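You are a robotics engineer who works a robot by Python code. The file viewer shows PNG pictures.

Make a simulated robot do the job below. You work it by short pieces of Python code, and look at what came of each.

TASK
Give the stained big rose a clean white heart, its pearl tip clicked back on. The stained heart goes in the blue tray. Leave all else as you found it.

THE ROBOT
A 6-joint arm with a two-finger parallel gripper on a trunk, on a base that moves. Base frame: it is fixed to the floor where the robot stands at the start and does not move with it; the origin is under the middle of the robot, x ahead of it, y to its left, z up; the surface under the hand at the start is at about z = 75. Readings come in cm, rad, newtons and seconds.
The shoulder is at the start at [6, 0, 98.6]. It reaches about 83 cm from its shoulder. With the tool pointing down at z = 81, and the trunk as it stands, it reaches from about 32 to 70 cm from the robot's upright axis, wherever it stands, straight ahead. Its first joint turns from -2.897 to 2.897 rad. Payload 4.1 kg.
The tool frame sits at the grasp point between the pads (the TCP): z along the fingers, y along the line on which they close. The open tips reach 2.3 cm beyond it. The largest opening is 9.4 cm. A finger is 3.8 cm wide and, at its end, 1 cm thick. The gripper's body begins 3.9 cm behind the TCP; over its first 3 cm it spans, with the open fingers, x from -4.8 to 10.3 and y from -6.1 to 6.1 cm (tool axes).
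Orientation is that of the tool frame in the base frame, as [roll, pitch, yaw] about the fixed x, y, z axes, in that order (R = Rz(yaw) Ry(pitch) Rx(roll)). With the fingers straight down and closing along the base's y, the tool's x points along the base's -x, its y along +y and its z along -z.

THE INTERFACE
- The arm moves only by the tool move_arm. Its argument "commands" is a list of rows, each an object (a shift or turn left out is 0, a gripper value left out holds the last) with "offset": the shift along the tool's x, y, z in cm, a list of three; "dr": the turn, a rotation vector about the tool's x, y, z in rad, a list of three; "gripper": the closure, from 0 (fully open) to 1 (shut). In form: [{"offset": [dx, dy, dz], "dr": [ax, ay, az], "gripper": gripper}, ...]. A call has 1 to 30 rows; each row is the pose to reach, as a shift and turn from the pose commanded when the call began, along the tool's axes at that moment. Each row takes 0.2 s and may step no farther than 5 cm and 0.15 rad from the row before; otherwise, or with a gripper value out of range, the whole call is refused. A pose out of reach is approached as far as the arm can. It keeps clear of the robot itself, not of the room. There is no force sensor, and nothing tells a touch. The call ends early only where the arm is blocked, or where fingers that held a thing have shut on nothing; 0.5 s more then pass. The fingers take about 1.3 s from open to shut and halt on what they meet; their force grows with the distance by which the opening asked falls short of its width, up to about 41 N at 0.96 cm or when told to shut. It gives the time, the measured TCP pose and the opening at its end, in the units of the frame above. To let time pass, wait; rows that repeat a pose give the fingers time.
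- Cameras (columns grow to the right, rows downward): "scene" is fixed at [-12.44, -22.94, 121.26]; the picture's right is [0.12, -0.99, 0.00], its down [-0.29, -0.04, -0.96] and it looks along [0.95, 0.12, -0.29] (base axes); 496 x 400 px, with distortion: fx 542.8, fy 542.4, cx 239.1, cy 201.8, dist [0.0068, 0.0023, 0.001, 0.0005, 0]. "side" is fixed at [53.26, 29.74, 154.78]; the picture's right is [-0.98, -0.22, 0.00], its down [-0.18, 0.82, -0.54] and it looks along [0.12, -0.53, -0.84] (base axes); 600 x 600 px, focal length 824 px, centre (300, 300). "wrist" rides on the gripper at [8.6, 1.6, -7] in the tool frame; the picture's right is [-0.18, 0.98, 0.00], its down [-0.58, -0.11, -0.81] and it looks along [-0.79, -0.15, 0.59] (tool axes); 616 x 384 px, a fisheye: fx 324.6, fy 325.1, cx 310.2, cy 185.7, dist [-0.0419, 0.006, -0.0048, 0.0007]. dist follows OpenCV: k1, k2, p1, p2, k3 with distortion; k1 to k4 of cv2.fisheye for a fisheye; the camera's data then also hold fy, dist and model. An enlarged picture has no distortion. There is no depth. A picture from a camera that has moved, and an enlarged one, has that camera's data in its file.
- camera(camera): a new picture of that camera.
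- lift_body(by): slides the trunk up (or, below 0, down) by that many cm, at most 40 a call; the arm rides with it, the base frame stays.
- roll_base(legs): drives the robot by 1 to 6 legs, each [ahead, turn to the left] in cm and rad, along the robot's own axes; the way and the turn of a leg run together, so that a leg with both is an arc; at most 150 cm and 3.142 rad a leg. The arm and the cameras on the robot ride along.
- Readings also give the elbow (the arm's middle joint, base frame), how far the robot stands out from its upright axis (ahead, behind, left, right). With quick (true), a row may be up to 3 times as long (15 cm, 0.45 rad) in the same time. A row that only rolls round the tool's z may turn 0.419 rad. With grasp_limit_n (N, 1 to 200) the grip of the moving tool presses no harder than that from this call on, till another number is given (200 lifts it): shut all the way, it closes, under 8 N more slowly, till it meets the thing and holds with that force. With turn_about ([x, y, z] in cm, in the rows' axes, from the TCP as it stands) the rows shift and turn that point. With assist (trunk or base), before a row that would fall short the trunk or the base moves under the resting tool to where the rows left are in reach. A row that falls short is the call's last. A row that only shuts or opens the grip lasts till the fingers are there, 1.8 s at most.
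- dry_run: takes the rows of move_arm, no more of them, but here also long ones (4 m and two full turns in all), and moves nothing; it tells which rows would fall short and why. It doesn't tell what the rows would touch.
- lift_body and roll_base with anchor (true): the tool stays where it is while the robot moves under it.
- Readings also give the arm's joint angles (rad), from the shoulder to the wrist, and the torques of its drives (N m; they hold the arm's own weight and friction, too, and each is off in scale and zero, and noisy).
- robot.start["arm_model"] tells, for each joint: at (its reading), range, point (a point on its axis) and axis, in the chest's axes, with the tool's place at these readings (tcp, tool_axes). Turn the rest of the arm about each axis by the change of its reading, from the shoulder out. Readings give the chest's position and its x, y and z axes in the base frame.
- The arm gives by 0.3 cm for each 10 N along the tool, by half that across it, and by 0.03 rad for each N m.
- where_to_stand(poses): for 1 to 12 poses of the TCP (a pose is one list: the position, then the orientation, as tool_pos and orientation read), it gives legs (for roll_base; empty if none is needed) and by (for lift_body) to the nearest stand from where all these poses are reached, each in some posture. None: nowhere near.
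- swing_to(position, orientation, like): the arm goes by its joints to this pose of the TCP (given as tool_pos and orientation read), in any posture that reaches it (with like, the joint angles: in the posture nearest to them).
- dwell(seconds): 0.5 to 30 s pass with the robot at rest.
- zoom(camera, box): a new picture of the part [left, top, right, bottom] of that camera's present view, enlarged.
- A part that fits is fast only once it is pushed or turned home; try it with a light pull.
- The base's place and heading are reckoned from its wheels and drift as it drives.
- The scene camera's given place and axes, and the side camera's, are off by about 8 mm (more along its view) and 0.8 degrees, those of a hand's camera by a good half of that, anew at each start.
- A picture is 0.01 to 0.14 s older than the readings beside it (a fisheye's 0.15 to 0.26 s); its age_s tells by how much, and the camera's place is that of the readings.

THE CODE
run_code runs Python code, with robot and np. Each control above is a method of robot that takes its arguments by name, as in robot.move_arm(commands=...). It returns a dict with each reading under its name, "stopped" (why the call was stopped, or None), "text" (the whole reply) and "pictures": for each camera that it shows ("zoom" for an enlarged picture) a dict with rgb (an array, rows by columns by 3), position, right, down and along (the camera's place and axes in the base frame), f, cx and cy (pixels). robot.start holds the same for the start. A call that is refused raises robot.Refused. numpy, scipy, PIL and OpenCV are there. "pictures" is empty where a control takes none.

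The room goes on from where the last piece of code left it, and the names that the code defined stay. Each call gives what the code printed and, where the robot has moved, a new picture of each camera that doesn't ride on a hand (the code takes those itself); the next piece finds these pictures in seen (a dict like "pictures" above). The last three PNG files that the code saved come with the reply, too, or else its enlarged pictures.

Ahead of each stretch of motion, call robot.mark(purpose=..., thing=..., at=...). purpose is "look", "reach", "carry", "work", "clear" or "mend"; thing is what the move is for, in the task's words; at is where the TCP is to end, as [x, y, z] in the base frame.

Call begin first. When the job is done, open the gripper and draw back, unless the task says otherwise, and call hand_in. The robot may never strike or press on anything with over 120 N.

Request:
begin()

```text
The code runs in /workdir/runs/start0.
time: 0.0
tool_pos: [30.77, -29.96, 104.8]
orientation: [3.139, -0.001, 3.14]
grip_width: 9.38
joint angles: [0.878, 0.068, 0.0, 1.817, 0.0, 1.257, -0.878]
joint torques: [-0.3, -8.51, -0.35, -6.89, -0.1, 0.06, -0.03]
elbow: [9.76, -4.39, 129.77]
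trunk travel left (down, up): [-41.6, 17.4]
robot x, y, heading: [0.26, -0.02, -0.003]
stands out: [36.1, 26.2, 27.7, 36.0]
chest position: [-0.03, 0.0, 98.64]
chest axes: [[1.0, 0.0, 0.0], [0.0, 1.0, 0.0], [0.0, 0.0, 1.0]]
at 0 s; pictures: scene, side
```

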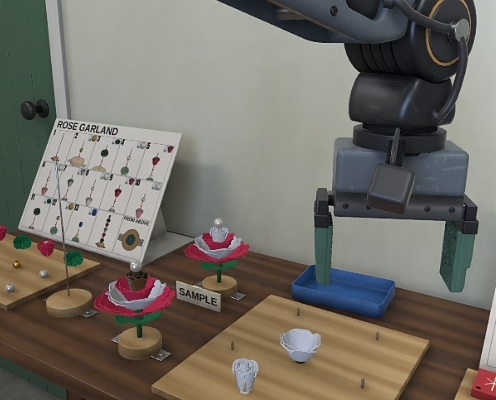

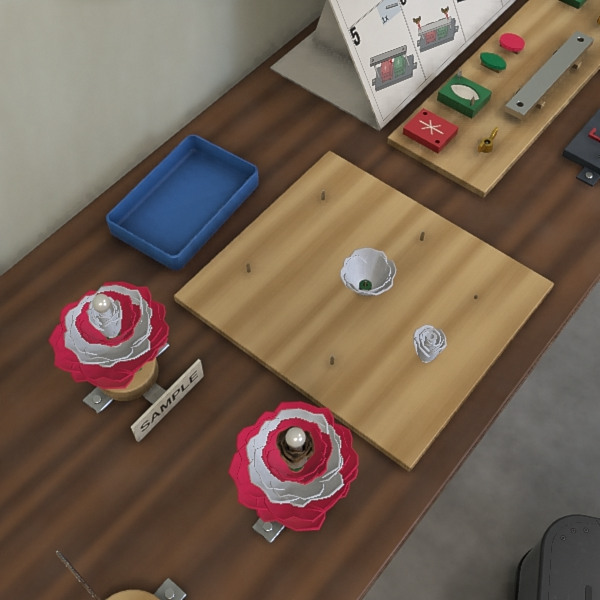

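```python
from PIL import Image
import cv2, json
print(robot.start.keys())
print(robot.start['arm_model'])
def save(p,n): Image.fromarray(p['rgb']).save(n)
def Z(cam,box,n):
    r=robot.zoom(camera=cam,box=box); p=r['pictures']['zoom']; save(p,n); return p
z1=Z('scene',[85,250,185,370],'z1.png')
z2=Z('scene',[175,205,265,315],'z2.png')
z3=Z('scene',[220,315,330,400],'z3.png')
print({k:v for k,v in z1.items() if k!='rgb'}, z1['rgb'].shape)
```

```text
dict_keys(['stopped', 'text', 'time', 'tool_pos', 'orientation', 'grip_width', 'joint angles', 'joint torques', 'elbow', 'trunk travel left (down, up)', 'robot x, y, heading', 'stands out', 'chest position', 'chest axes', 'pictures', 'arm_model'])
{'at': [0.8779, 0.06894, 0.0, 1.81602, 0.0, 1.25664, -0.8779], 'range': [[-2.86234, 2.86234], [-1.46608, 2.05949], [0.0, 0.0], [0.03491, 2.56563], [-2.86234, 2.86234], [-2.00713, 2.00713], [-3.00197, 3.00197]], 'point': [[6.0, 0.0, -16.08], [6.0, 0.0, 0.01], [6.41, -0.5, 9.35], [9.68, -4.43, 30.9], [16.95, -13.18, 31.01], [30.86, -29.95, 23.94], [30.86, -29.95, 16.94]], 'axis': [[0.0, 0.0, -1.0], [0.7694, 0.6387, 0.0], [0.0, 0.0, 0.0], [0.7694, 0.6387, 0.0], [0.6075, -0.7318, -0.309], [0.7694, 0.6387, -0.0001], [0.0, -0.0001, -1.0]], 'slides': [False, False, False, False, False, False, False], 'tcp': [30.86, -29.95, 6.24], 'tool_axes': [[-1.0, 0.0, 0.0], [0.0, 1.0, -0.0001], [0.0, -0.0001, -1.0]]}
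{'position': array([-12.44, -22.94, 121.26]), 'right': array([ 0.1223, -0.9925,  0.    ]), 'down': array([-0.2903, -0.0358, -0.9563]), 'along': array([ 0.9491,  0.117 , -0.2925]), 'f': 1783.9, 'cx': 589.9, 'cy': -158.3, 'age_s': 0.103} (394, 496, 3)
at 0 s; pictures: z1.png, z2.png, z3.png
```

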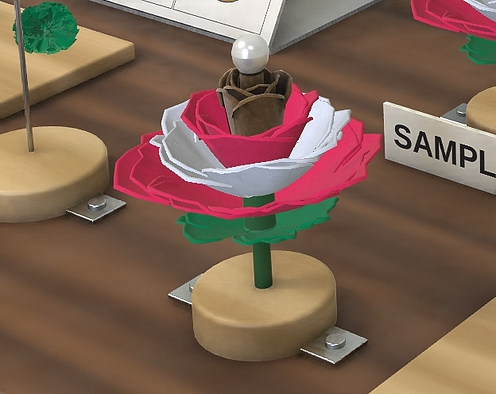

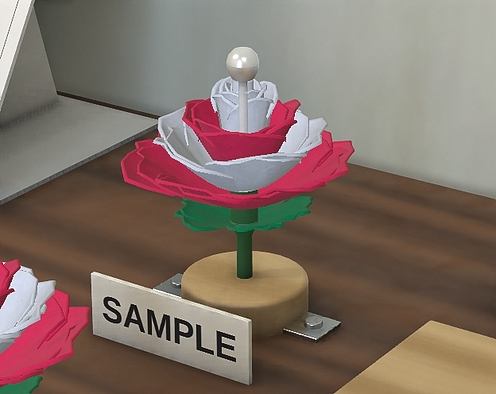

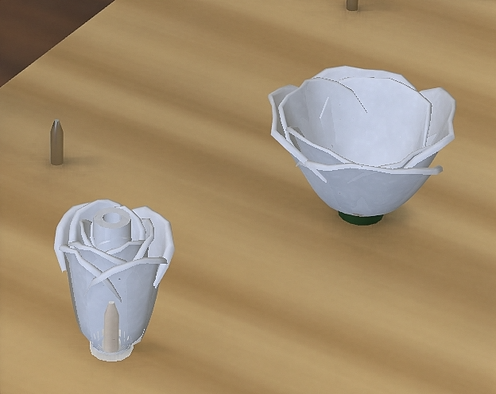

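```python
s1=Z('side',[245,400,345,500],'z1.png')
s2=Z('side',[55,270,155,370],'z2.png')
s3=Z('side',[380,295,480,395],'z3.png')
print({k:v for k,v in s1.items() if k!='rgb'}, s1['rgb'].shape)
```

```text
{'position': array([ 53.26,  29.74, 154.78]), 'right': array([-0.9759, -0.2183,  0.    ]), 'down': array([-0.1836,  0.8204, -0.5415]), 'along': array([ 0.1182, -0.5284, -0.8407]), 'f': 4945.5, 'cx': 330.0, 'cy': -600.0, 'age_s': 0.108} (600, 600, 3)
at 0 s; pictures: z1.png, z2.png, z3.png
```

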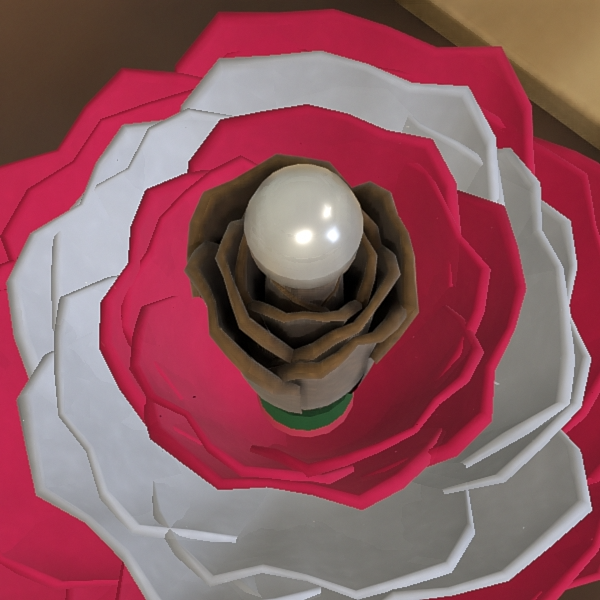

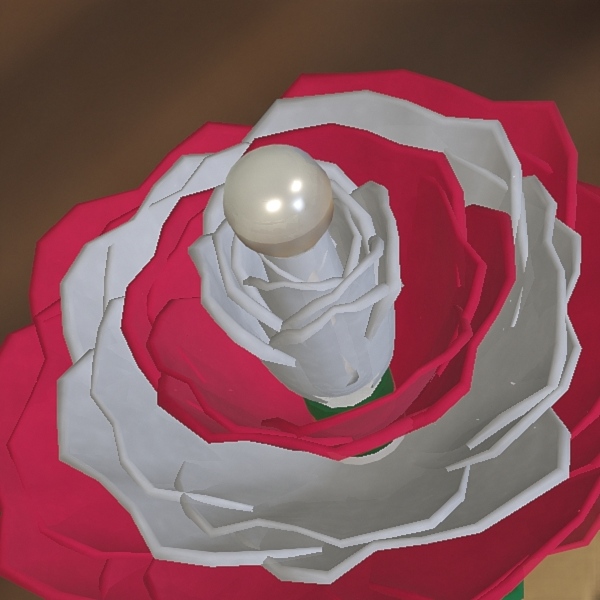

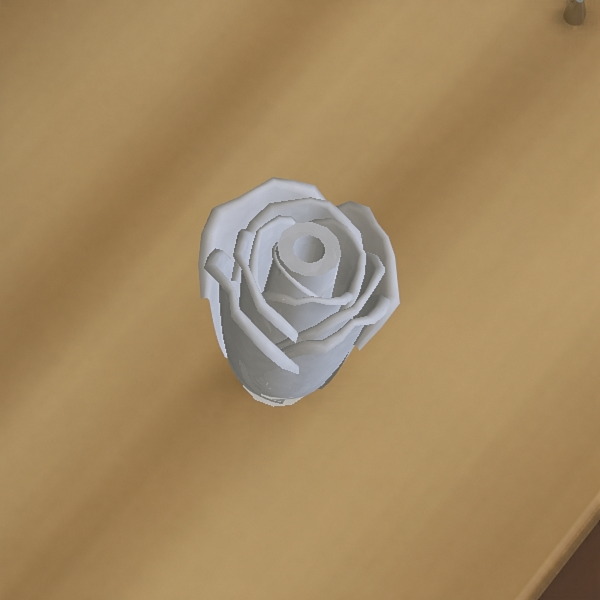

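```python
Z('scene',[15,115,190,270],'z1.png')
Z('scene',[110,255,165,300],'z2.png')
w=robot.camera(camera='wrist')['pictures']['wrist']; save(w,'w.png')
print({k:v for k,v in w.items() if k!='rgb'})
```

```text
{'position': array([ 22.38, -28.36, 111.94]), 'right': array([ 1.853e-01,  9.827e-01, -9.000e-04]), 'down': array([ 0.5816, -0.109 ,  0.8061]), 'along': array([ 0.792 , -0.1499, -0.5918]), 'f': 324.6, 'cx': 310.2, 'cy': 185.7, 'fy': 325.1, 'dist': array([-0.0419,  0.006 , -0.0048,  0.0007]), 'model': 'fisheye', 'age_s': 0.232}
at 0 s; pictures: z1.png, z2.png, w.png
```

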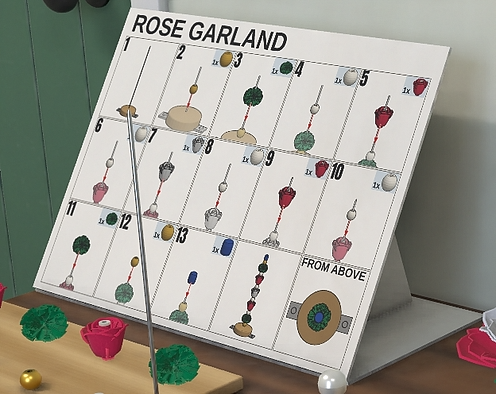

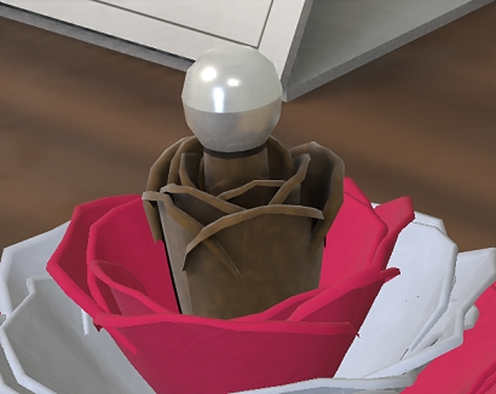

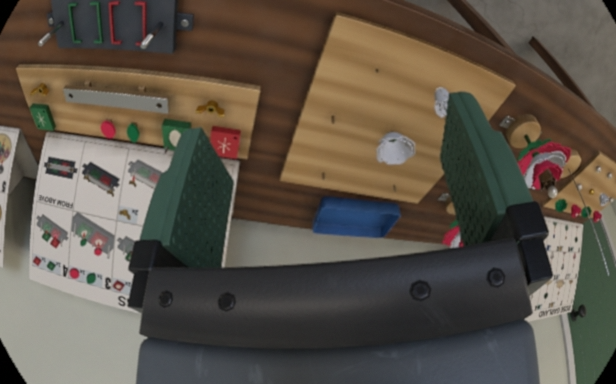

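```python
from scipy.spatial.transform import Rotation as Rot
from scipy.optimize import least_squares
def ray(p,u,v):
    f=p['f']; fy=p.get('fy',f)
    K=np.array([[f,0,p['cx']],[0,fy,p['cy']],[0,0,1.]])
    if p.get('model')=='fisheye':
        xy=cv2.fisheye.undistortPoints(np.array([[[u,v]]],float),K,np.array(p['dist'],float))[0,0]
    elif 'dist' in p:
        xy=cv2.undistortPoints(np.array([[[u,v]]],float),K,np.array(p['dist'],float))[0,0]
    else: xy=np.array([(u-p['cx'])/f,(v-p['cy'])/fy])
    d=xy[0]*np.array(p['right'])+xy[1]*np.array(p['down'])+np.array(p['along'])
    return np.array(p['position'],float),d/np.linalg.norm(d)
def tri(*rs):
    A=np.zeros((3,3));b=np.zeros(3)
    for o,d in rs:
        M=np.eye(3)-np.outer(d,d);A+=M;b+=M@o
    X=np.linalg.solve(A,b)
    return X,[np.linalg.norm(np.cross(X-o,d)) for o,d in rs]
def proj(p,X):
    d=np.array(X,float)-p['position']; c=np.array([d@p['right'],d@p['down'],d@p['along']])
    f=p['f']; fy=p.get('fy',f)
    K=np.array([[f,0,p['cx']],[0,fy,p['cy']],[0,0,1.]])
    if p.get('model')=='fisheye':
        return cv2.fisheye.projectPoints(c.reshape(1,1,3),np.zeros(3),np.zeros(3),K,np.array(p['dist'],float))[0][0,0]
    return cv2.projectPoints(c.reshape(1,1,3),np.zeros(3),np.zeros(3),K,np.array(p.get('dist',np.zeros(5)),float))[0][0,0]
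np.set_printoptions(precision=3,suppress=True)
SC=robot.start['pictures']['scene']; SD=robot.start['pictures']['side']
print('pearl',tri(ray(z1,250,53),ray(s1,303,226)))
print('pearl s',tri(ray(z2,242,63),ray(s2,278,200)))
print('heart',tri(ray(z3,112,218),ray(s3,308,249)))
for n,a,b in [('peg1',(232,350),(332,364)),('peg2',(298,315),(249,271)),('peg3',(378,340),(323,199)),('peg4',(362,387),(422,240)),('c1',(271,294),(175,296)),('c2',(430,341),(331,151)),('c3',(151,386),(411,467))]:
    print(n,tri(ray(SC,*a),ray(SD,*b)))
Z('side',[426,247,526,347],'z1.png')
Z('side',[282,310,382,410],'z2.png')
Z('scene',[290,180,496,330],'z3.png')
```

```text
pearl (array([59.966,  1.713, 88.219]), [np.float64(0.13938875550077862), np.float64(0.1393887555007738)])
pearl s (array([81.093, -7.547, 88.266]), [np.float64(0.0037678477473362232), np.float64(0.0037678477473462564)])
heart (array([ 49.391, -15.95 ,  80.061]), [np.float64(0.15184950219368118), np.float64(0.15184950219368876)])
peg1 (array([ 59.25 , -12.903,  75.473]), [np.float64(0.12843777313351748), np.float64(0.12843777313351903)])
peg2 (array([ 71.112, -22.708,  75.643]), [np.float64(0.0663343007899569), np.float64(0.06633430078996695)])
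peg3 (array([ 64.892, -35.322,  75.526]), [np.float64(0.053839131230200316), np.float64(0.05383913123017344)])
peg4 (array([ 52.028, -31.61 ,  75.756]), [np.float64(0.13366716522664648), np.float64(0.13366716522666283)])
c1 (array([ 78.565, -17.578,  75.54 ]), [np.float64(0.10172314468372384), np.float64(0.10172314468372676)])
c2 (array([ 65.498, -43.324,  75.604]), [np.float64(0.04311740916963923), np.float64(0.04311740916962965)])
c3 (array([49.127, -3.09 , 75.46 ]), [np.float64(0.16015132109104105), np.float64(0.16015132109104543)])
at 0 s; pictures: z1.png, z2.png, z3.png
```

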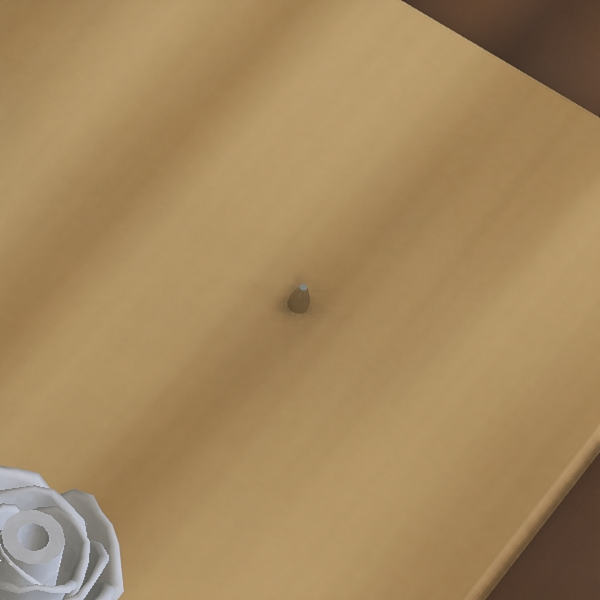

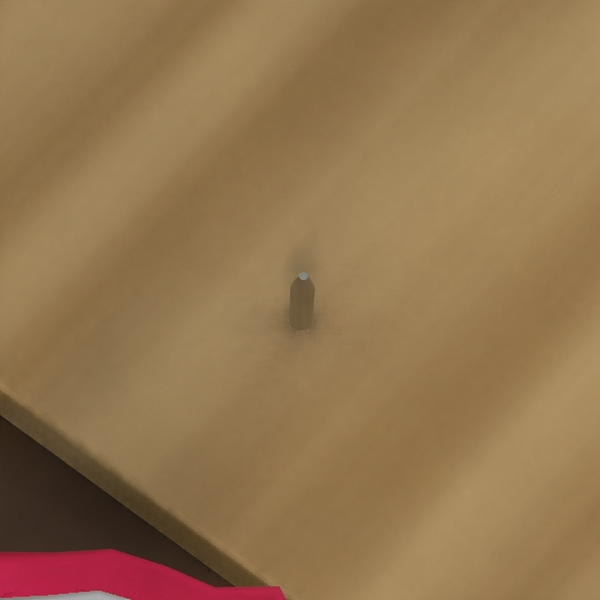

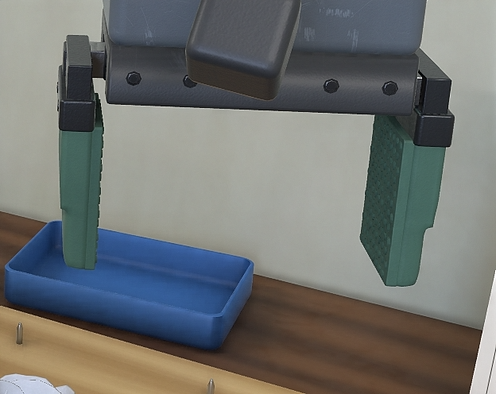

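```python
def onz(r,z):
    o,d=r; return o+d*(z-o[2])/d[2]
print('small peg',onz(ray(SD,475.8,298),75.55))
for n,a,b in [('t1',(292,282),(107,217)),('t2',(312,264),(193,134)),('t3',(395,282),(258,170))]:
    pass
for uv in [(107,217),(193,134),(258,170),(176,260)]: print('tray',onz(ray(SD,*uv),77))
for uv in [(292,283),(312,264),(395,282),(382,304)]: print('tray sc',onz(ray(SC,*uv),77))
for uv in [(360,600),(600,258)]: print('edge',onz(ray(SD,*uv),74.5))
for uv in [(520,580),(560,520),(600,515)]: print('base',onz(ray(SD,*uv),25))
print('bowl',onz(ray(SD,365,285),76))
poses=[[60,1.7,87,np.pi,0,np.pi],[60,1.7,98,np.pi,0,np.pi],[49.4,-16,79,np.pi,0,np.pi],[44,-22,78,np.pi,0,np.pi],[79,-32,80,np.pi,0,np.pi]]
print(robot.where_to_stand(poses=poses)['text'])
print(robot.where_to_stand(poses=poses[:4])['text'])
Z('side',[350,250,600,600],'z1.png')
Z('scene',[0,280,200,400],'z2.png')
Z('side',[90,115,275,285],'z3.png')
```

```text
small peg [ 44.811 -24.719  75.55 ]
tray [ 89.392 -25.654  77.   ]
tray [ 83.226 -40.987  77.   ]
tray [ 73.536 -36.855  77.   ]
tray [ 79.422 -21.39   77.   ]
tray sc [ 80.805 -21.416  77.   ]
tray sc [ 90.182 -25.175  77.   ]
tray sc [ 83.644 -40.59   77.   ]
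tray sc [ 74.391 -37.053  77.   ]
edge [51.738 10.736 74.5  ]
edge [ 30.782 -34.403  74.5  ]
base [27.338 -9.265 25.   ]
base [ 21.822 -20.088  25.   ]
base [ 15.605 -22.313  25.   ]
bowl [ 57.487 -23.411  76.   ]
legs: [[30.0, 0.0]]
by: -20.0
legs: [[7.5, 0.0]]
by: 0.0
at 0 s; pictures: scene, side, z1.png, z2.png, z3.png
```

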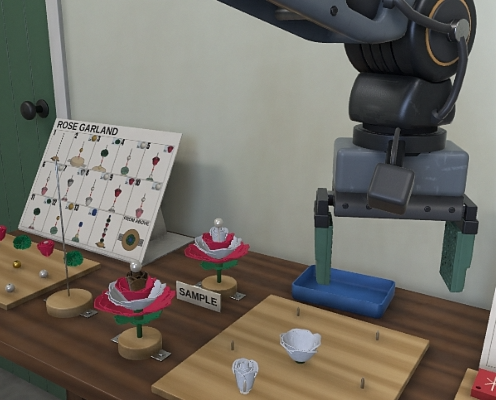

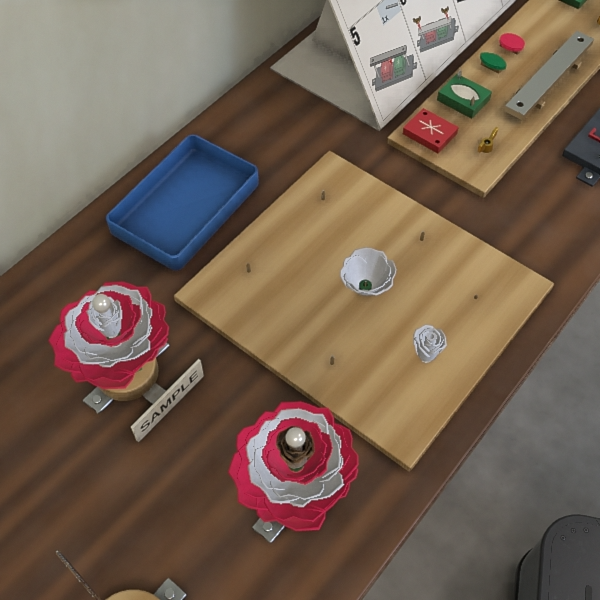

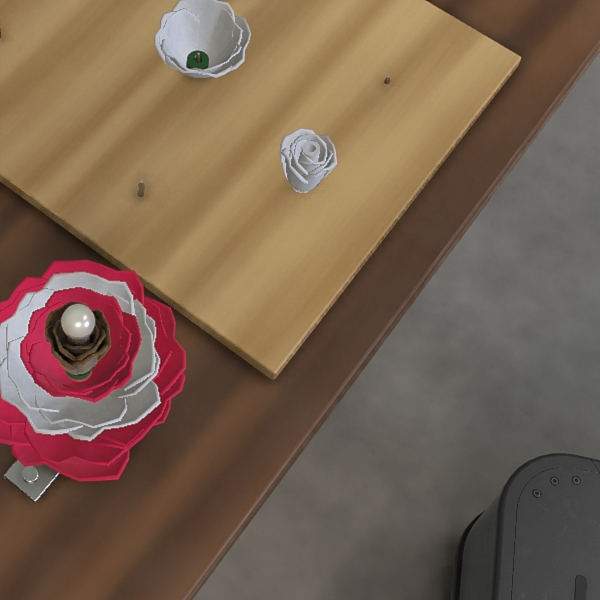

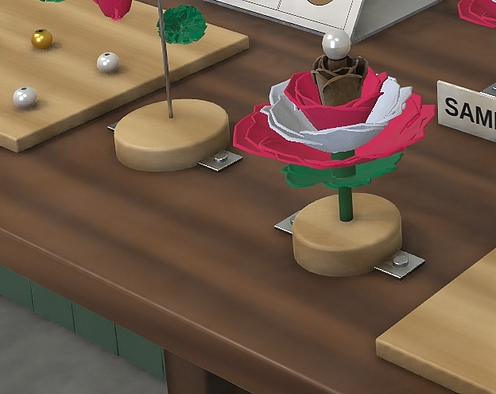

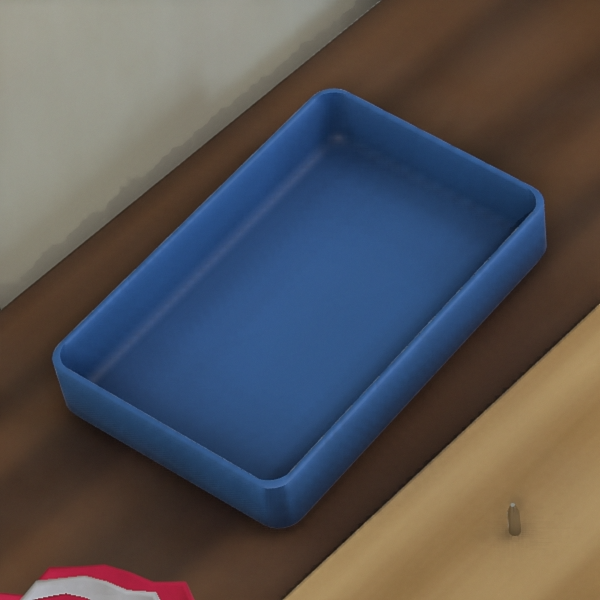

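```python
wz=Z('wrist',[400,0,616,135],'z1.png')
for uv in [(535,40),(575,95),(452,0),(495,38)]:
    print(uv,[onz(ray(w,*uv),z) for z in (0,20,40,60)])
for uv in [(67,386),(67,399),(83,399)]:
    print('sc',uv,[onz(ray(SC,*uv),z) for z in (0,20,40,60,70)])
Z('scene',[0,340,130,400],'z2.png')
Z('wrist',[130,80,550,340],'z3.png')
```

```text
(535, 40) [array([84.962, 59.43 , -0.   ]), array([73.781, 43.745, 20.   ]), array([62.599, 28.06 , 40.   ]), array([51.418, 12.374, 60.   ])]
(575, 95) [array([117.321,  99.135,  -0.   ]), array([100.358,  76.356,  20.   ]), array([83.395, 53.577, 40.   ]), array([66.432, 30.798, 60.   ])]
(452, 0) [array([67.895, 16.372,  0.   ]), array([59.763,  8.38 , 20.   ]), array([51.631,  0.388, 40.   ]), array([43.499, -7.604, 60.   ])]
(495, 38) [array([85.029, 37.468,  0.   ]), array([73.836, 25.707, 20.   ]), array([62.642, 13.945, 40.   ]), array([51.449,  2.184, 60.   ])]
sc (67, 386) [array([147.301,  59.494,  -0.   ]), array([120.954,  45.898,  20.   ]), array([94.607, 32.301, 40.   ]), array([68.26 , 18.705, 60.   ]), array([55.087, 11.907, 70.   ])]
sc (67, 399) [array([140.292,  56.383,   0.   ]), array([115.101,  43.3  ,  20.   ]), array([89.91 , 30.217, 40.   ]), array([64.72 , 17.134, 60.   ]), array([52.124, 10.592, 70.   ])]
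sc (83, 399) [array([140.958,  50.842,   0.   ]), array([115.657,  38.673,  20.   ]), array([90.356, 26.504, 40.   ]), array([65.056, 14.334, 60.   ]), array([52.405,  8.25 , 70.   ])]
at 0 s; pictures: z1.png, z2.png, z3.png
```

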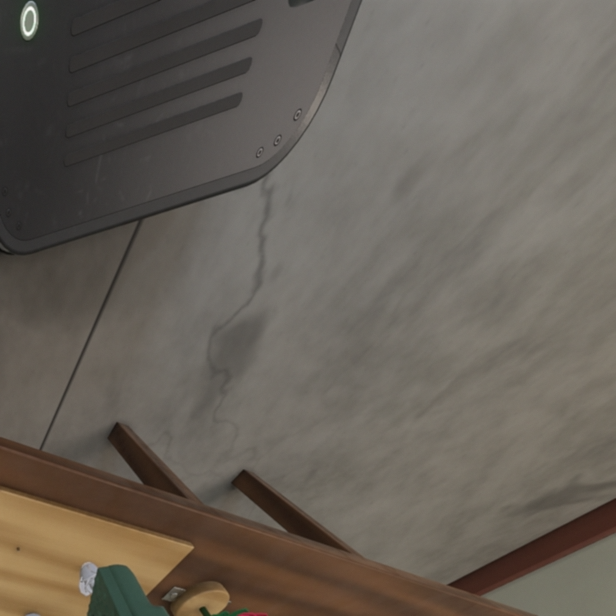

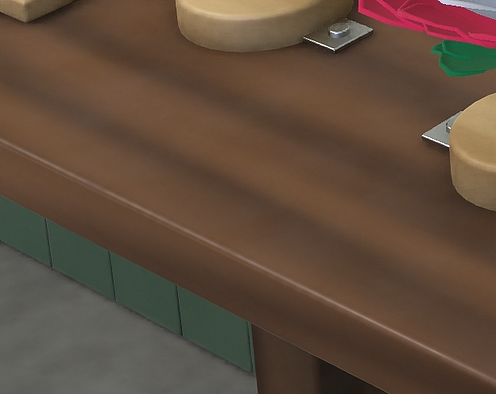

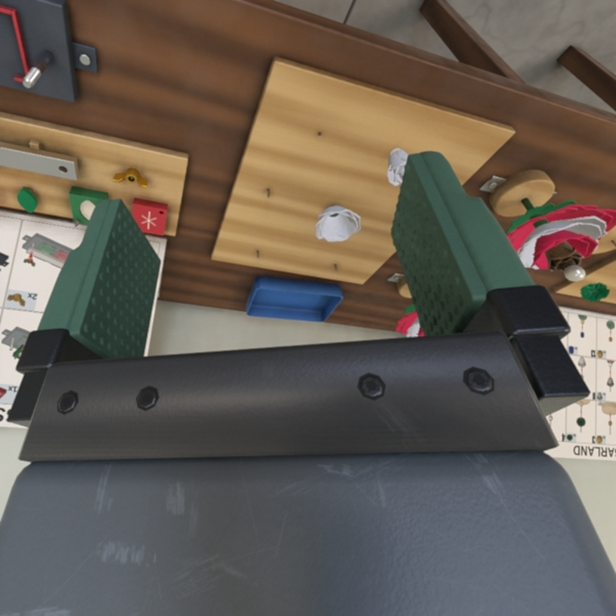

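```python
h0=Z('scene',[215,350,275,400],'z1.png')
fa=Z('wrist',[150,110,270,230],'z2.png')
fb=Z('wrist',[410,75,530,195],'z3.png')
for p in (h0,fa,fb): print({k:v for k,v in p.items() if k!='rgb'})
R0=Rot.from_euler('xyz',robot.start['orientation']).as_matrix(); P0=np.array(robot.start['tool_pos'])
for p,s in ((fa,-1),(fb,1)):
    for x in (-1.9,1.9):
        print(s,x,proj(p,P0+R0@[x,s*4.69,2.3]),proj(p,P0+R0@[x,s*5.69,2.3]))
```

```text
{'position': array([-12.44, -22.94, 121.26]), 'right': array([ 0.122, -0.993,  0.   ]), 'down': array([-0.29 , -0.036, -0.956]), 'along': array([ 0.949,  0.117, -0.292]), 'f': 4297.9, 'cx': 201.3, 'cy': -1173.0, 'age_s': 0.103}
{'position': array([ 22.38, -28.36, 111.94]), 'right': array([ 0.185,  0.983, -0.001]), 'down': array([ 0.582, -0.109,  0.806]), 'along': array([ 0.792, -0.15 , -0.592]), 'f': 1422.9, 'cx': 793.2, 'cy': 387.3, 'age_s': 0.232}
{'position': array([ 22.38, -28.36, 111.94]), 'right': array([ 0.185,  0.983, -0.001]), 'down': array([ 0.582, -0.109,  0.806]), 'along': array([ 0.792, -0.15 , -0.592]), 'f': 1102.1, 'cx': -351.7, 'cy': 531.9, 'age_s': 0.232}
-1 -1.9 [379.798 294.57 ] [289.666 305.678]
-1 1.9 [187.887   1.366] [77.213 19.032]
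1 -1.9 [ 59.851 369.894] [147.131 359.138]
1 1.9 [105.711  85.123] [219.686  66.93 ]
at 0 s; pictures: z1.png, z2.png, z3.png
```

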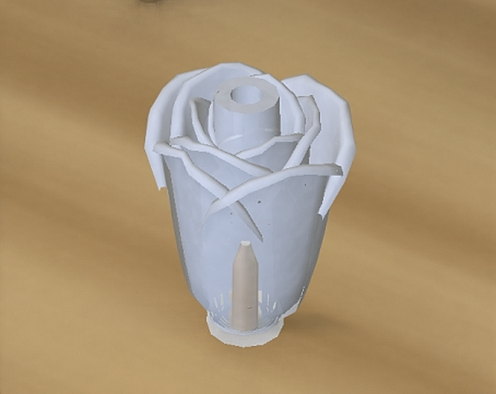

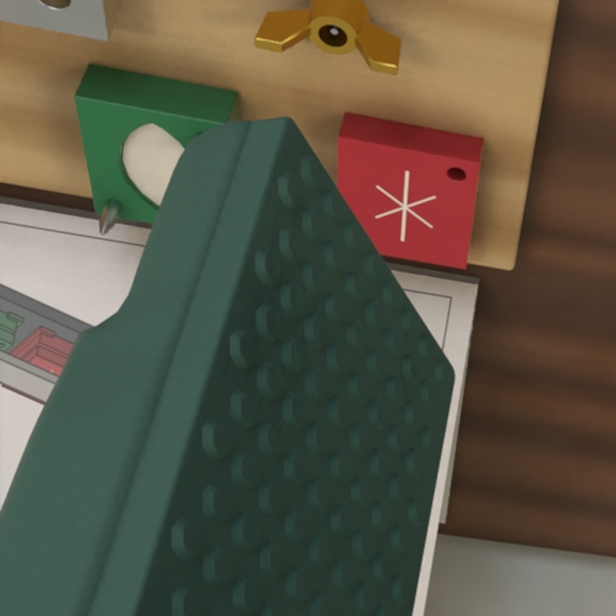

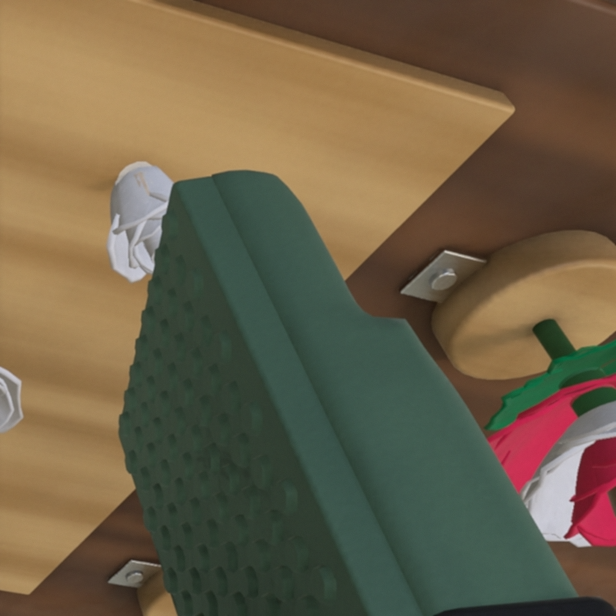

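```python
g1=Z('scene',[415,210,496,300],'z1.png')
g2=Z('scene',[285,205,366,295],'z2.png')
for p,s in ((g1,-1),(g2,1)):
    for x in (-1.9,1.9):
        print(s,x,proj(p,P0+R0@[x,s*4.69,2.3]),proj(p,P0+R0@[x,s*5.69,2.3]),proj(p,P0+R0@[x,s*4.69,-2.3]))
w3=Z('wrist',[270,5,520,215],'z3.png')
```

```text
-1 -1.9 [231.702 232.328] [284.309 234.97 ] [257.928  10.632]
-1 1.9 [278.17 314.97] [335.296 318.058] [308.137  76.867]
1 -1.9 [257.047 229.353] [207.127 226.846] [268.814  12.407]
1 1.9 [263.309 307.906] [209.329 304.989] [276.256  75.245]
at 0 s; pictures: z1.png, z2.png, z3.png
```

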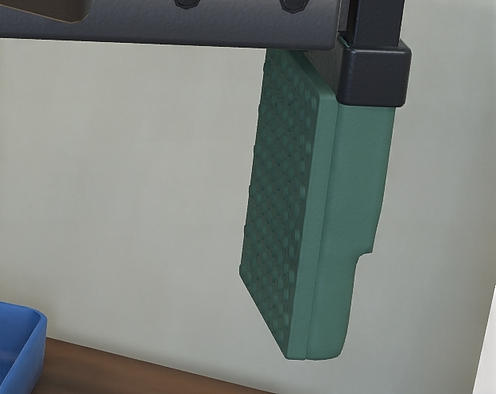

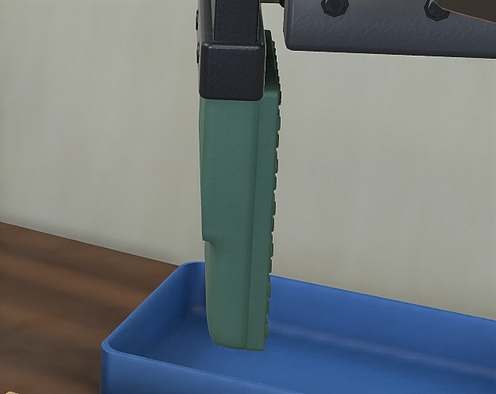

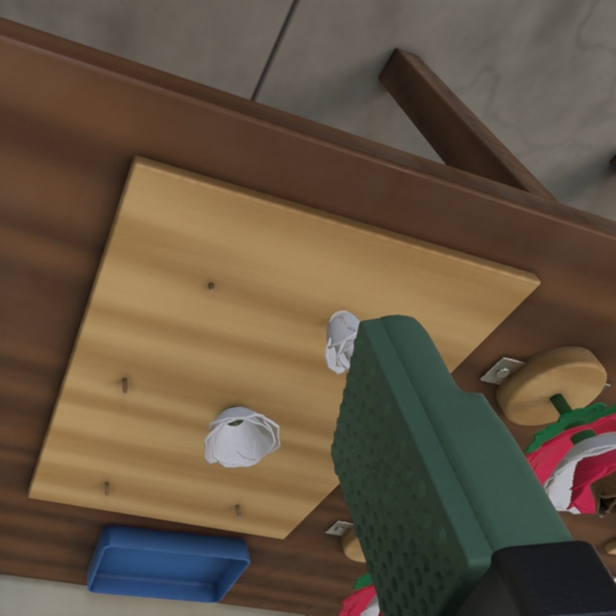

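```python
LM={'p1':[59.25,-12.9,77.1],'p2':[71.1,-22.7,77.2],'p3':[64.9,-35.3,77.1],'p4':[52.0,-31.6,77.2],'ps':[44.8,-24.7,76.2],'pearl':[59.97,1.71,88.22],'spearl':[81.09,-7.55,88.27],'wh':[49.39,-15.95,80.06]}
def look(cam,base,X,half):
    u,v=proj(base,X); H,W=base['rgb'].shape[:2]
    if not(0<=u<W and 0<=v<H): return None
    l=int(np.clip(u-half,0,W-2*half)); t=int(np.clip(v-half,0,H-2*half))
    return robot.zoom(camera=cam,box=[l,t,l+2*half,t+2*half])['pictures']['zoom']
def tile(p,S=300):
    H,W=p['rgb'].shape[:2]; m=min(H,W); x0=(W-m)//2;y0=(H-m)//2; s=S/m
    q=dict(p); q['rgb']=cv2.resize(p['rgb'][y0:y0+m,x0:x0+m],(S,S),interpolation=cv2.INTER_AREA)
    q['f']=p['f']*s; q['cx']=(p['cx']-x0)*s; q['cy']=(p['cy']-y0)*s
    return q
def montage(d,name,S=300,cols=4):
    ks=[k for k in d if d[k] is not None]; rows=(len(ks)+cols-1)//cols
    M=np.zeros((rows*S,cols*S,3),np.uint8); out={}
    for i,k in enumerate(ks):
        q=tile(d[k],S); r,c=divmod(i,cols); M[r*S:(r+1)*S,c*S:(c+1)*S]=q['rgb']
        q['cx']+=c*S; q['cy']+=r*S; out[k]=q
        cv2.putText(M,k,(c*S+4,r*S+16),cv2.FONT_HERSHEY_SIMPLEX,0.5,(255,255,0),1)
    Image.fromarray(M).save(name); return out
raw_sd0={k:look('side',SD,X,20) for k,X in LM.items()}
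raw_sc0={k:look('scene',SC,X,14) for k,X in LM.items()}
raw_w0={k:look('wrist',w,X,16) for k,X in LM.items()}
m_sd0=montage(raw_sd0,'z1.png'); m_sc0=montage(raw_sc0,'z2.png'); m_w0=montage(raw_w0,'z3.png')
```

```text
at 0 s; pictures: z1.png, z2.png, z3.png
```

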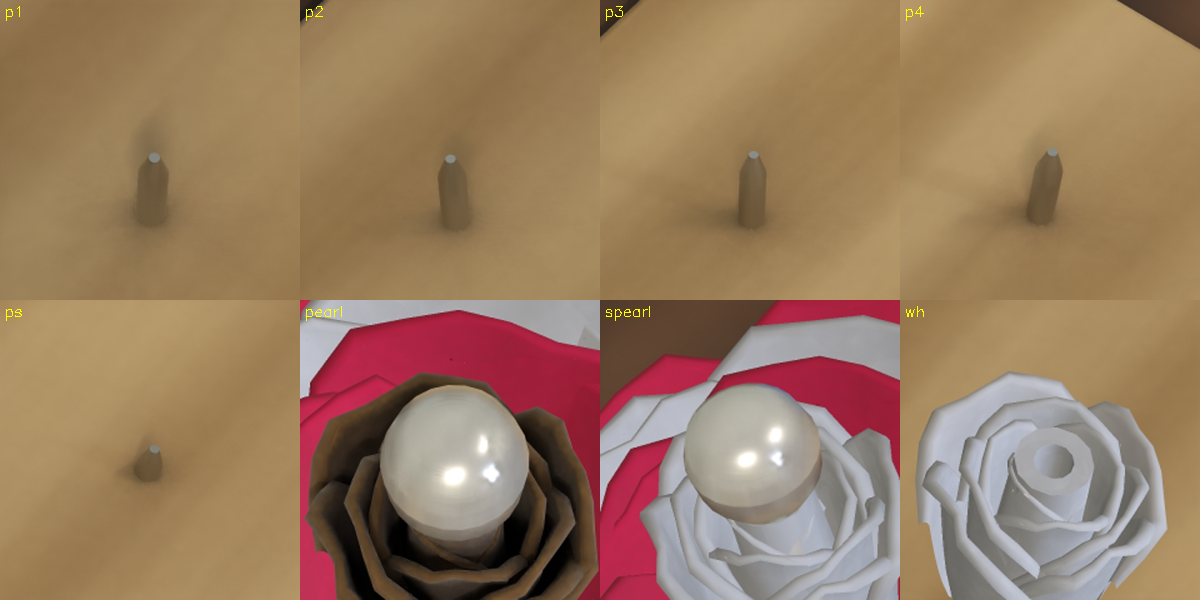

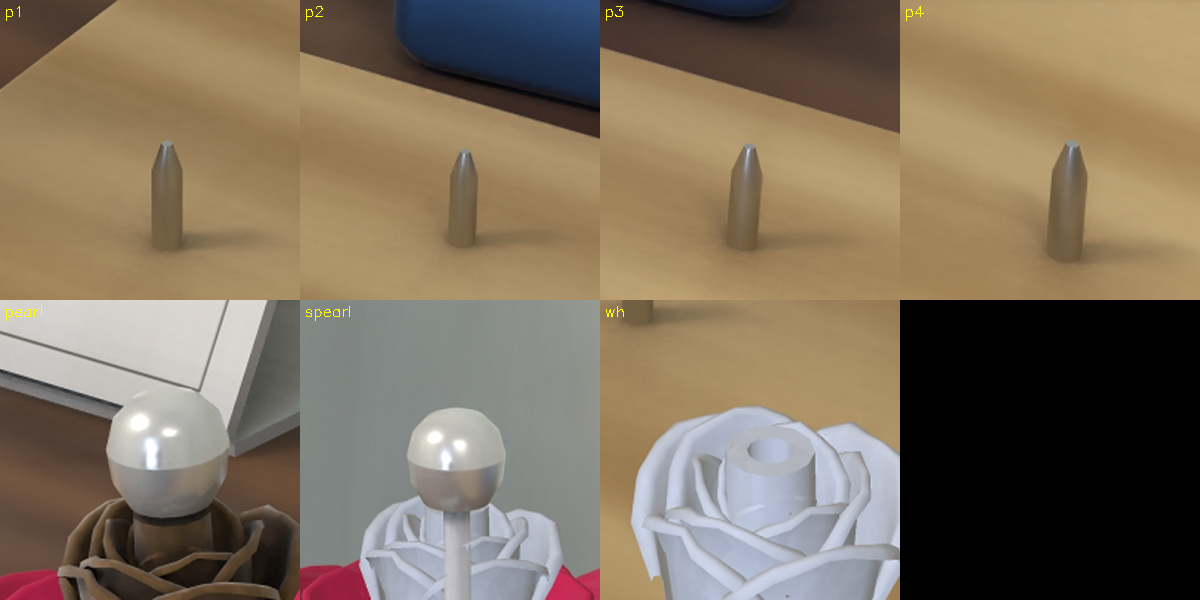

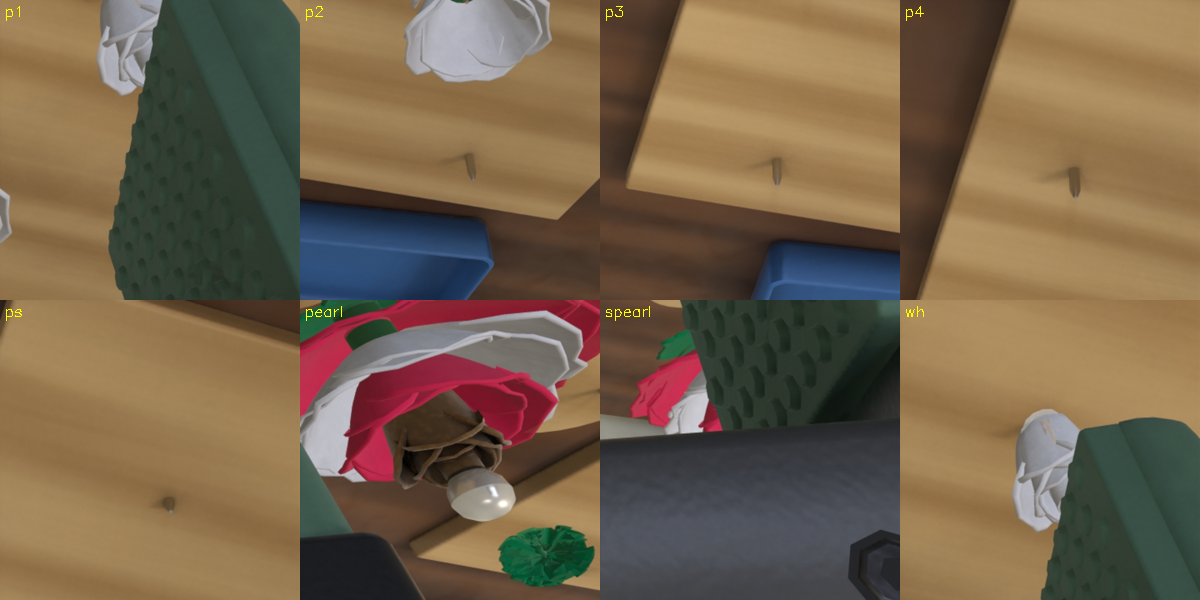

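```python
OBS=[]   # (cam,pic,name,uv,poseid)
POSES={0:(P0,R0,0)}
def add(cam,m,pid,**kw):
    for k,uv in kw.items(): OBS.append((cam,{a:b for a,b in (m[k] if k in m else m).items() if a!='rgb'},k,uv,pid))
add('side',m_sd0,0,p1=(154.5,158),p2=(450.5,159),p3=(753.7,154.7),p4=(1052.3,152.3),ps=(154.7,449.3),pearl=(454.7,462),spearl=(753,454),wh=(1054.3,461.5))
add('scene',m_sc0,0,p1=(166.7,143.7),p2=(465,151.5),p3=(749.5,146.5),p4=(1072.5,143.7),pearl=(168.3,452.5),spearl=(456.5,460.5),wh=(770.5,452))
add('wrist',m_w0,0,p2=(473,179.5),p3=(777.3,184.3),p4=(1075.7,196.5),ps=(171,512),pearl=(481.3,494))
TOBS=[]  # (cam,pic,toolpoint,uv,poseid)
def addt(cam,p,pt,uv,pid): TOBS.append((cam,{a:b for a,b in p.items() if a!='rgb'},np.array(pt,float),uv,pid))
addt('wrist',fa,[1.9,-4.69,2.3],(290,116),0); addt('wrist',fa,[-1.9,-4.69,2.3],(455,371),0)
addt('wrist',fb,[1.9,4.69,2.3],(174,180),0); addt('wrist',fb,[-1.9,4.69,2.3],(121,433),0)
addt('scene',g1,[1.9,-4.69,2.3],(285,360),0); addt('scene',g1,[-1.9,-4.69,2.3],(239,273),0)
addt('scene',g2,[1.9,4.69,2.3],(264,352),0)
def camproj(p,c,X):
    Rc=np.array([p['right'],p['down'],p['along']]); d=Rc@(X-p['position'])-c[:3]
    d=Rot.from_rotvec(c[3:]).as_matrix().T@d
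    return np.array([p['f']*d[0]/d[2]+p['cx'],p['f']*d[1]/d[2]+p['cy']]),d
CI={'side':0,'scene':1,'wrist':2}
RIDES={'side':False,'scene':True,'wrist':True}
def to_read(X,cam,pid,pe,e0):
    P,R,ep=POSES[pid]
    if ep==0 and RIDES[cam]:
        X=Rot.from_rotvec(e0[3:]).apply(X)+e0[:3]
    if cam=='wrist':
        e=pe[pid]; X=Rot.from_rotvec(e[3:]).apply(X-P)+P+e[:3]
    return X
def BA(verbose=True,e0s=None):
    global CAL,PE,E0
    names=sorted({o[2] for o in OBS}); pids=sorted(POSES)
    moved=any(v[2] for v in POSES.values())
    e0s=np.array([.5,.5,.05,.002,.002,.01]) if moved else np.ones(6)*1e-4
    def unpack(x):
        c=x[:18].reshape(3,6); e0=x[18:24]; fg=x[24:26]; pe=dict(zip(pids,x[26:26+6*len(pids)].reshape(-1,6))); L=dict(zip(names,x[26+6*len(pids):].reshape(-1,3))); return c,e0,fg,pe,L
    def res(x,det=False):
        c,e0,fg,pe,L=unpack(x); r=[]; D=[]
        for cam,p,k,uv,pid in OBS:
            q,d=camproj(p,c[CI[cam]],to_read(L[k],cam,pid,pe,e0)); e=(q-uv)/p['f']*d[2]
            r+=list(e/0.025); D.append((cam,pid,k,e))
        for cam,p,pt,uv,pid in TOBS:
            P,R,ep=POSES[pid]; pt=pt+[np.sign(pt[0])*fg[0],np.sign(pt[1])*fg[1],0]; X=P+R@pt
            if cam!='wrist':
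                e=pe[pid]; X=Rot.from_rotvec(-e[3:]).apply(X-P-e[:3])+P
            q,d=camproj(p,c[CI[cam]],X); e=(q-uv)/p['f']*d[2]
            r+=list(e/0.03); D.append((cam,pid,'finger',e))
        r+=list(c[0]/[.6,.6,1,.01,.01,.01])+list(c[1]/[.6,.6,1,.01,.01,.01])+list(c[2]/[.4,.4,.6,.007,.007,.007])
        r+=list(e0/e0s)+list(fg/0.06)
        for pid in pids: r+=list(pe[pid]/[.04,.04,.04,.002,.002,.002])
        return D if det else np.array(r)
    x0=np.r_[np.zeros(26+6*len(pids)),np.concatenate([LM[k] for k in names])]
    s=least_squares(res,x0,loss='soft_l1',f_scale=2,x_scale='jac'); CAL,E0,fg,PE,L=unpack(s.x)
    sd=np.sqrt(np.diag(np.linalg.inv(s.jac.T@s.jac))); Ls=unpack(sd)[4]
    for k in names: LM[k]=L[k]; print(k,L[k],Ls[k])
    print(CAL,'e0',E0,'fg',fg,'cost',s.cost)
    if verbose:
        for d in res(s.x,True):
            if np.abs(d[3]).max()>0.035: print(d)
        print({k:np.round(v,4) for k,v in PE.items()})
BA()
Z('wrist',[130,0,490,40],'z1.png')
def rowto(P,R,Pt,Rt,g=None):
    d={'offset':[float(a) for a in R.T@(np.array(Pt)-P)],'dr':[float(a) for a in Rot.from_matrix(R.T@Rt).as_rotvec()]}
    if g is not None: d['gripper']=float(g)
    return d
RD=np.diag([-1.,1,-1])
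sh=np.array([18.5,0,0])
pts=[[60,1.7,97],[60,1.7,88],[60,1.7,97],[44.8,-24.7,85],[44.8,-24.7,78.8],[49.4,-16,90],[49.4,-16,81],[60,1.7,97],[81.3,-28.7,86],[81.3,-28.7,80.4]]
print(robot.dry_run(commands=[rowto(P0,R0,np.array(p)-sh,RD) for p in pts])['text'])
```

```text
p1 [ 59.71  -12.998  77.821] [0.302 0.234 0.272]
p2 [ 71.571 -22.722  77.758] [0.4   0.225 0.307]
p3 [ 65.436 -35.211  77.7  ] [0.362 0.197 0.3  ]
p4 [ 52.747 -31.726  77.725] [0.262 0.154 0.272]
pearl [60.247  1.621 89.027] [0.286 0.313 0.214]
ps [ 45.599 -24.863  76.799] [0.212 0.146 0.274]
spearl [81.224 -7.587 88.933] [0.46  0.301 0.288]
wh [ 49.956 -15.964  80.688] [0.23  0.189 0.229]
[[ 0.029 -0.396  0.658  0.001 -0.005 -0.003]
 [-0.083 -0.923  0.097 -0.002  0.001  0.002]
 [-0.666 -0.779 -0.296  0.001 -0.007  0.004]] e0 [ 0. -0.  0.  0. -0. -0.] fg [-0.045  0.053] cost 8.33346053593634
{0: array([ 0.001, -0.001,  0.003,  0.   ,  0.   , -0.   ])}
every row is in reach
at 0 s; pictures: scene, side, z1.png
```

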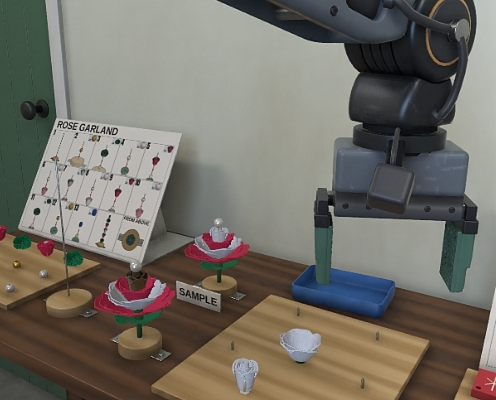

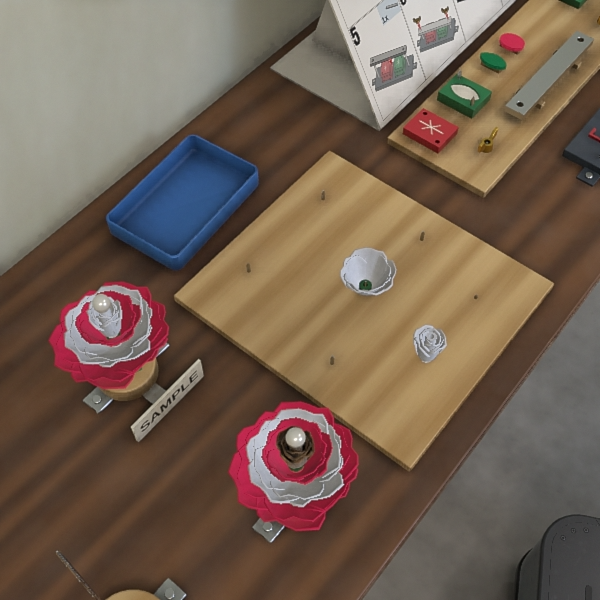

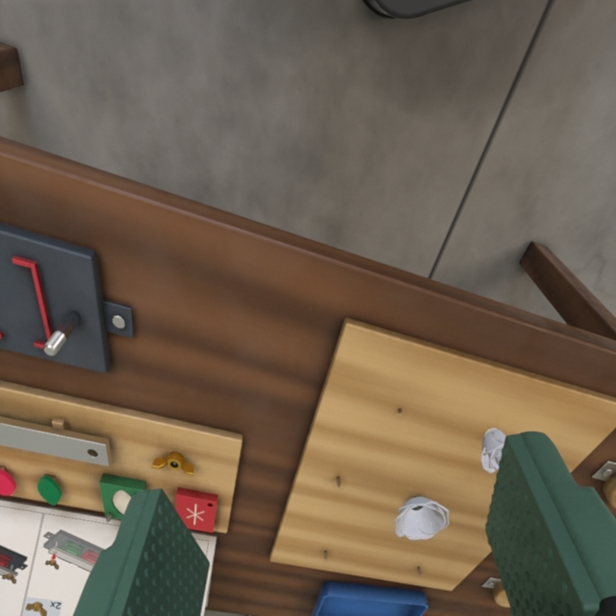

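```python
robot.mark(purpose='reach',thing='pearl tip of the stained big rose',at=[60.2,1.6,90.8])
r=robot.roll_base(legs=[[18.5,0]]); print(r['text'])
def pose(r): return np.array(r['tool_pos'],float),Rot.from_euler('xyz',r['orientation']).as_matrix()
def corr(p,cam):
    c=CAL[CI[cam]]; Rc=np.array([p['right'],p['down'],p['along']]); q=dict(p)
    q['position']=p['position']+Rc.T@c[:3]; Rn=Rot.from_rotvec(c[3:]).as_matrix().T@Rc
    q['right'],q['down'],q['along']=Rn; return q
def snap(cam): return robot.camera(camera=cam)['pictures'][cam]
POSES[1]=(*pose(r),1)
w1=snap('wrist'); SC1=snap('scene'); SD1=snap('side')
print(SC1['position'],SD1['position'])
m_w1=montage({k:look('wrist',corr(w1,'wrist'),X,16) for k,X in LM.items()},'z1.png')
m_sc1=montage({k:look('scene',corr(SC1,'scene'),X,14) for k,X in LM.items()},'z2.png')
save(w1,'w.png')
```

```text
time: 1.6
tool_pos: [48.96, -30.33, 104.85]
orientation: [3.141, 0.0, 3.132]
grip_width: 9.38
joint angles: [0.878, 0.07, 0.0, 1.815, 0.0, 1.257, -0.878]
joint torques: [-0.03, -8.67, -0.3, -6.59, 0.02, -0.05, -0.07]
elbow: [28.14, -4.92, 129.64]
trunk travel left (down, up): [-41.6, 17.4]
robot x, y, heading: [18.49, -0.15, -0.009]
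stands out: [36.0, 25.7, 27.7, 36.0]
chest position: [18.3, -0.1, 98.76]
chest axes: [[1.0, -0.0081, 0.0006], [0.0081, 1.0, 0.0], [-0.0006, 0.0, 1.0]]
[-12.44 -22.94 121.26] [ 53.26  29.74 154.78]
at 2 s; pictures: scene, side, z1.png, z2.png, w.png
```

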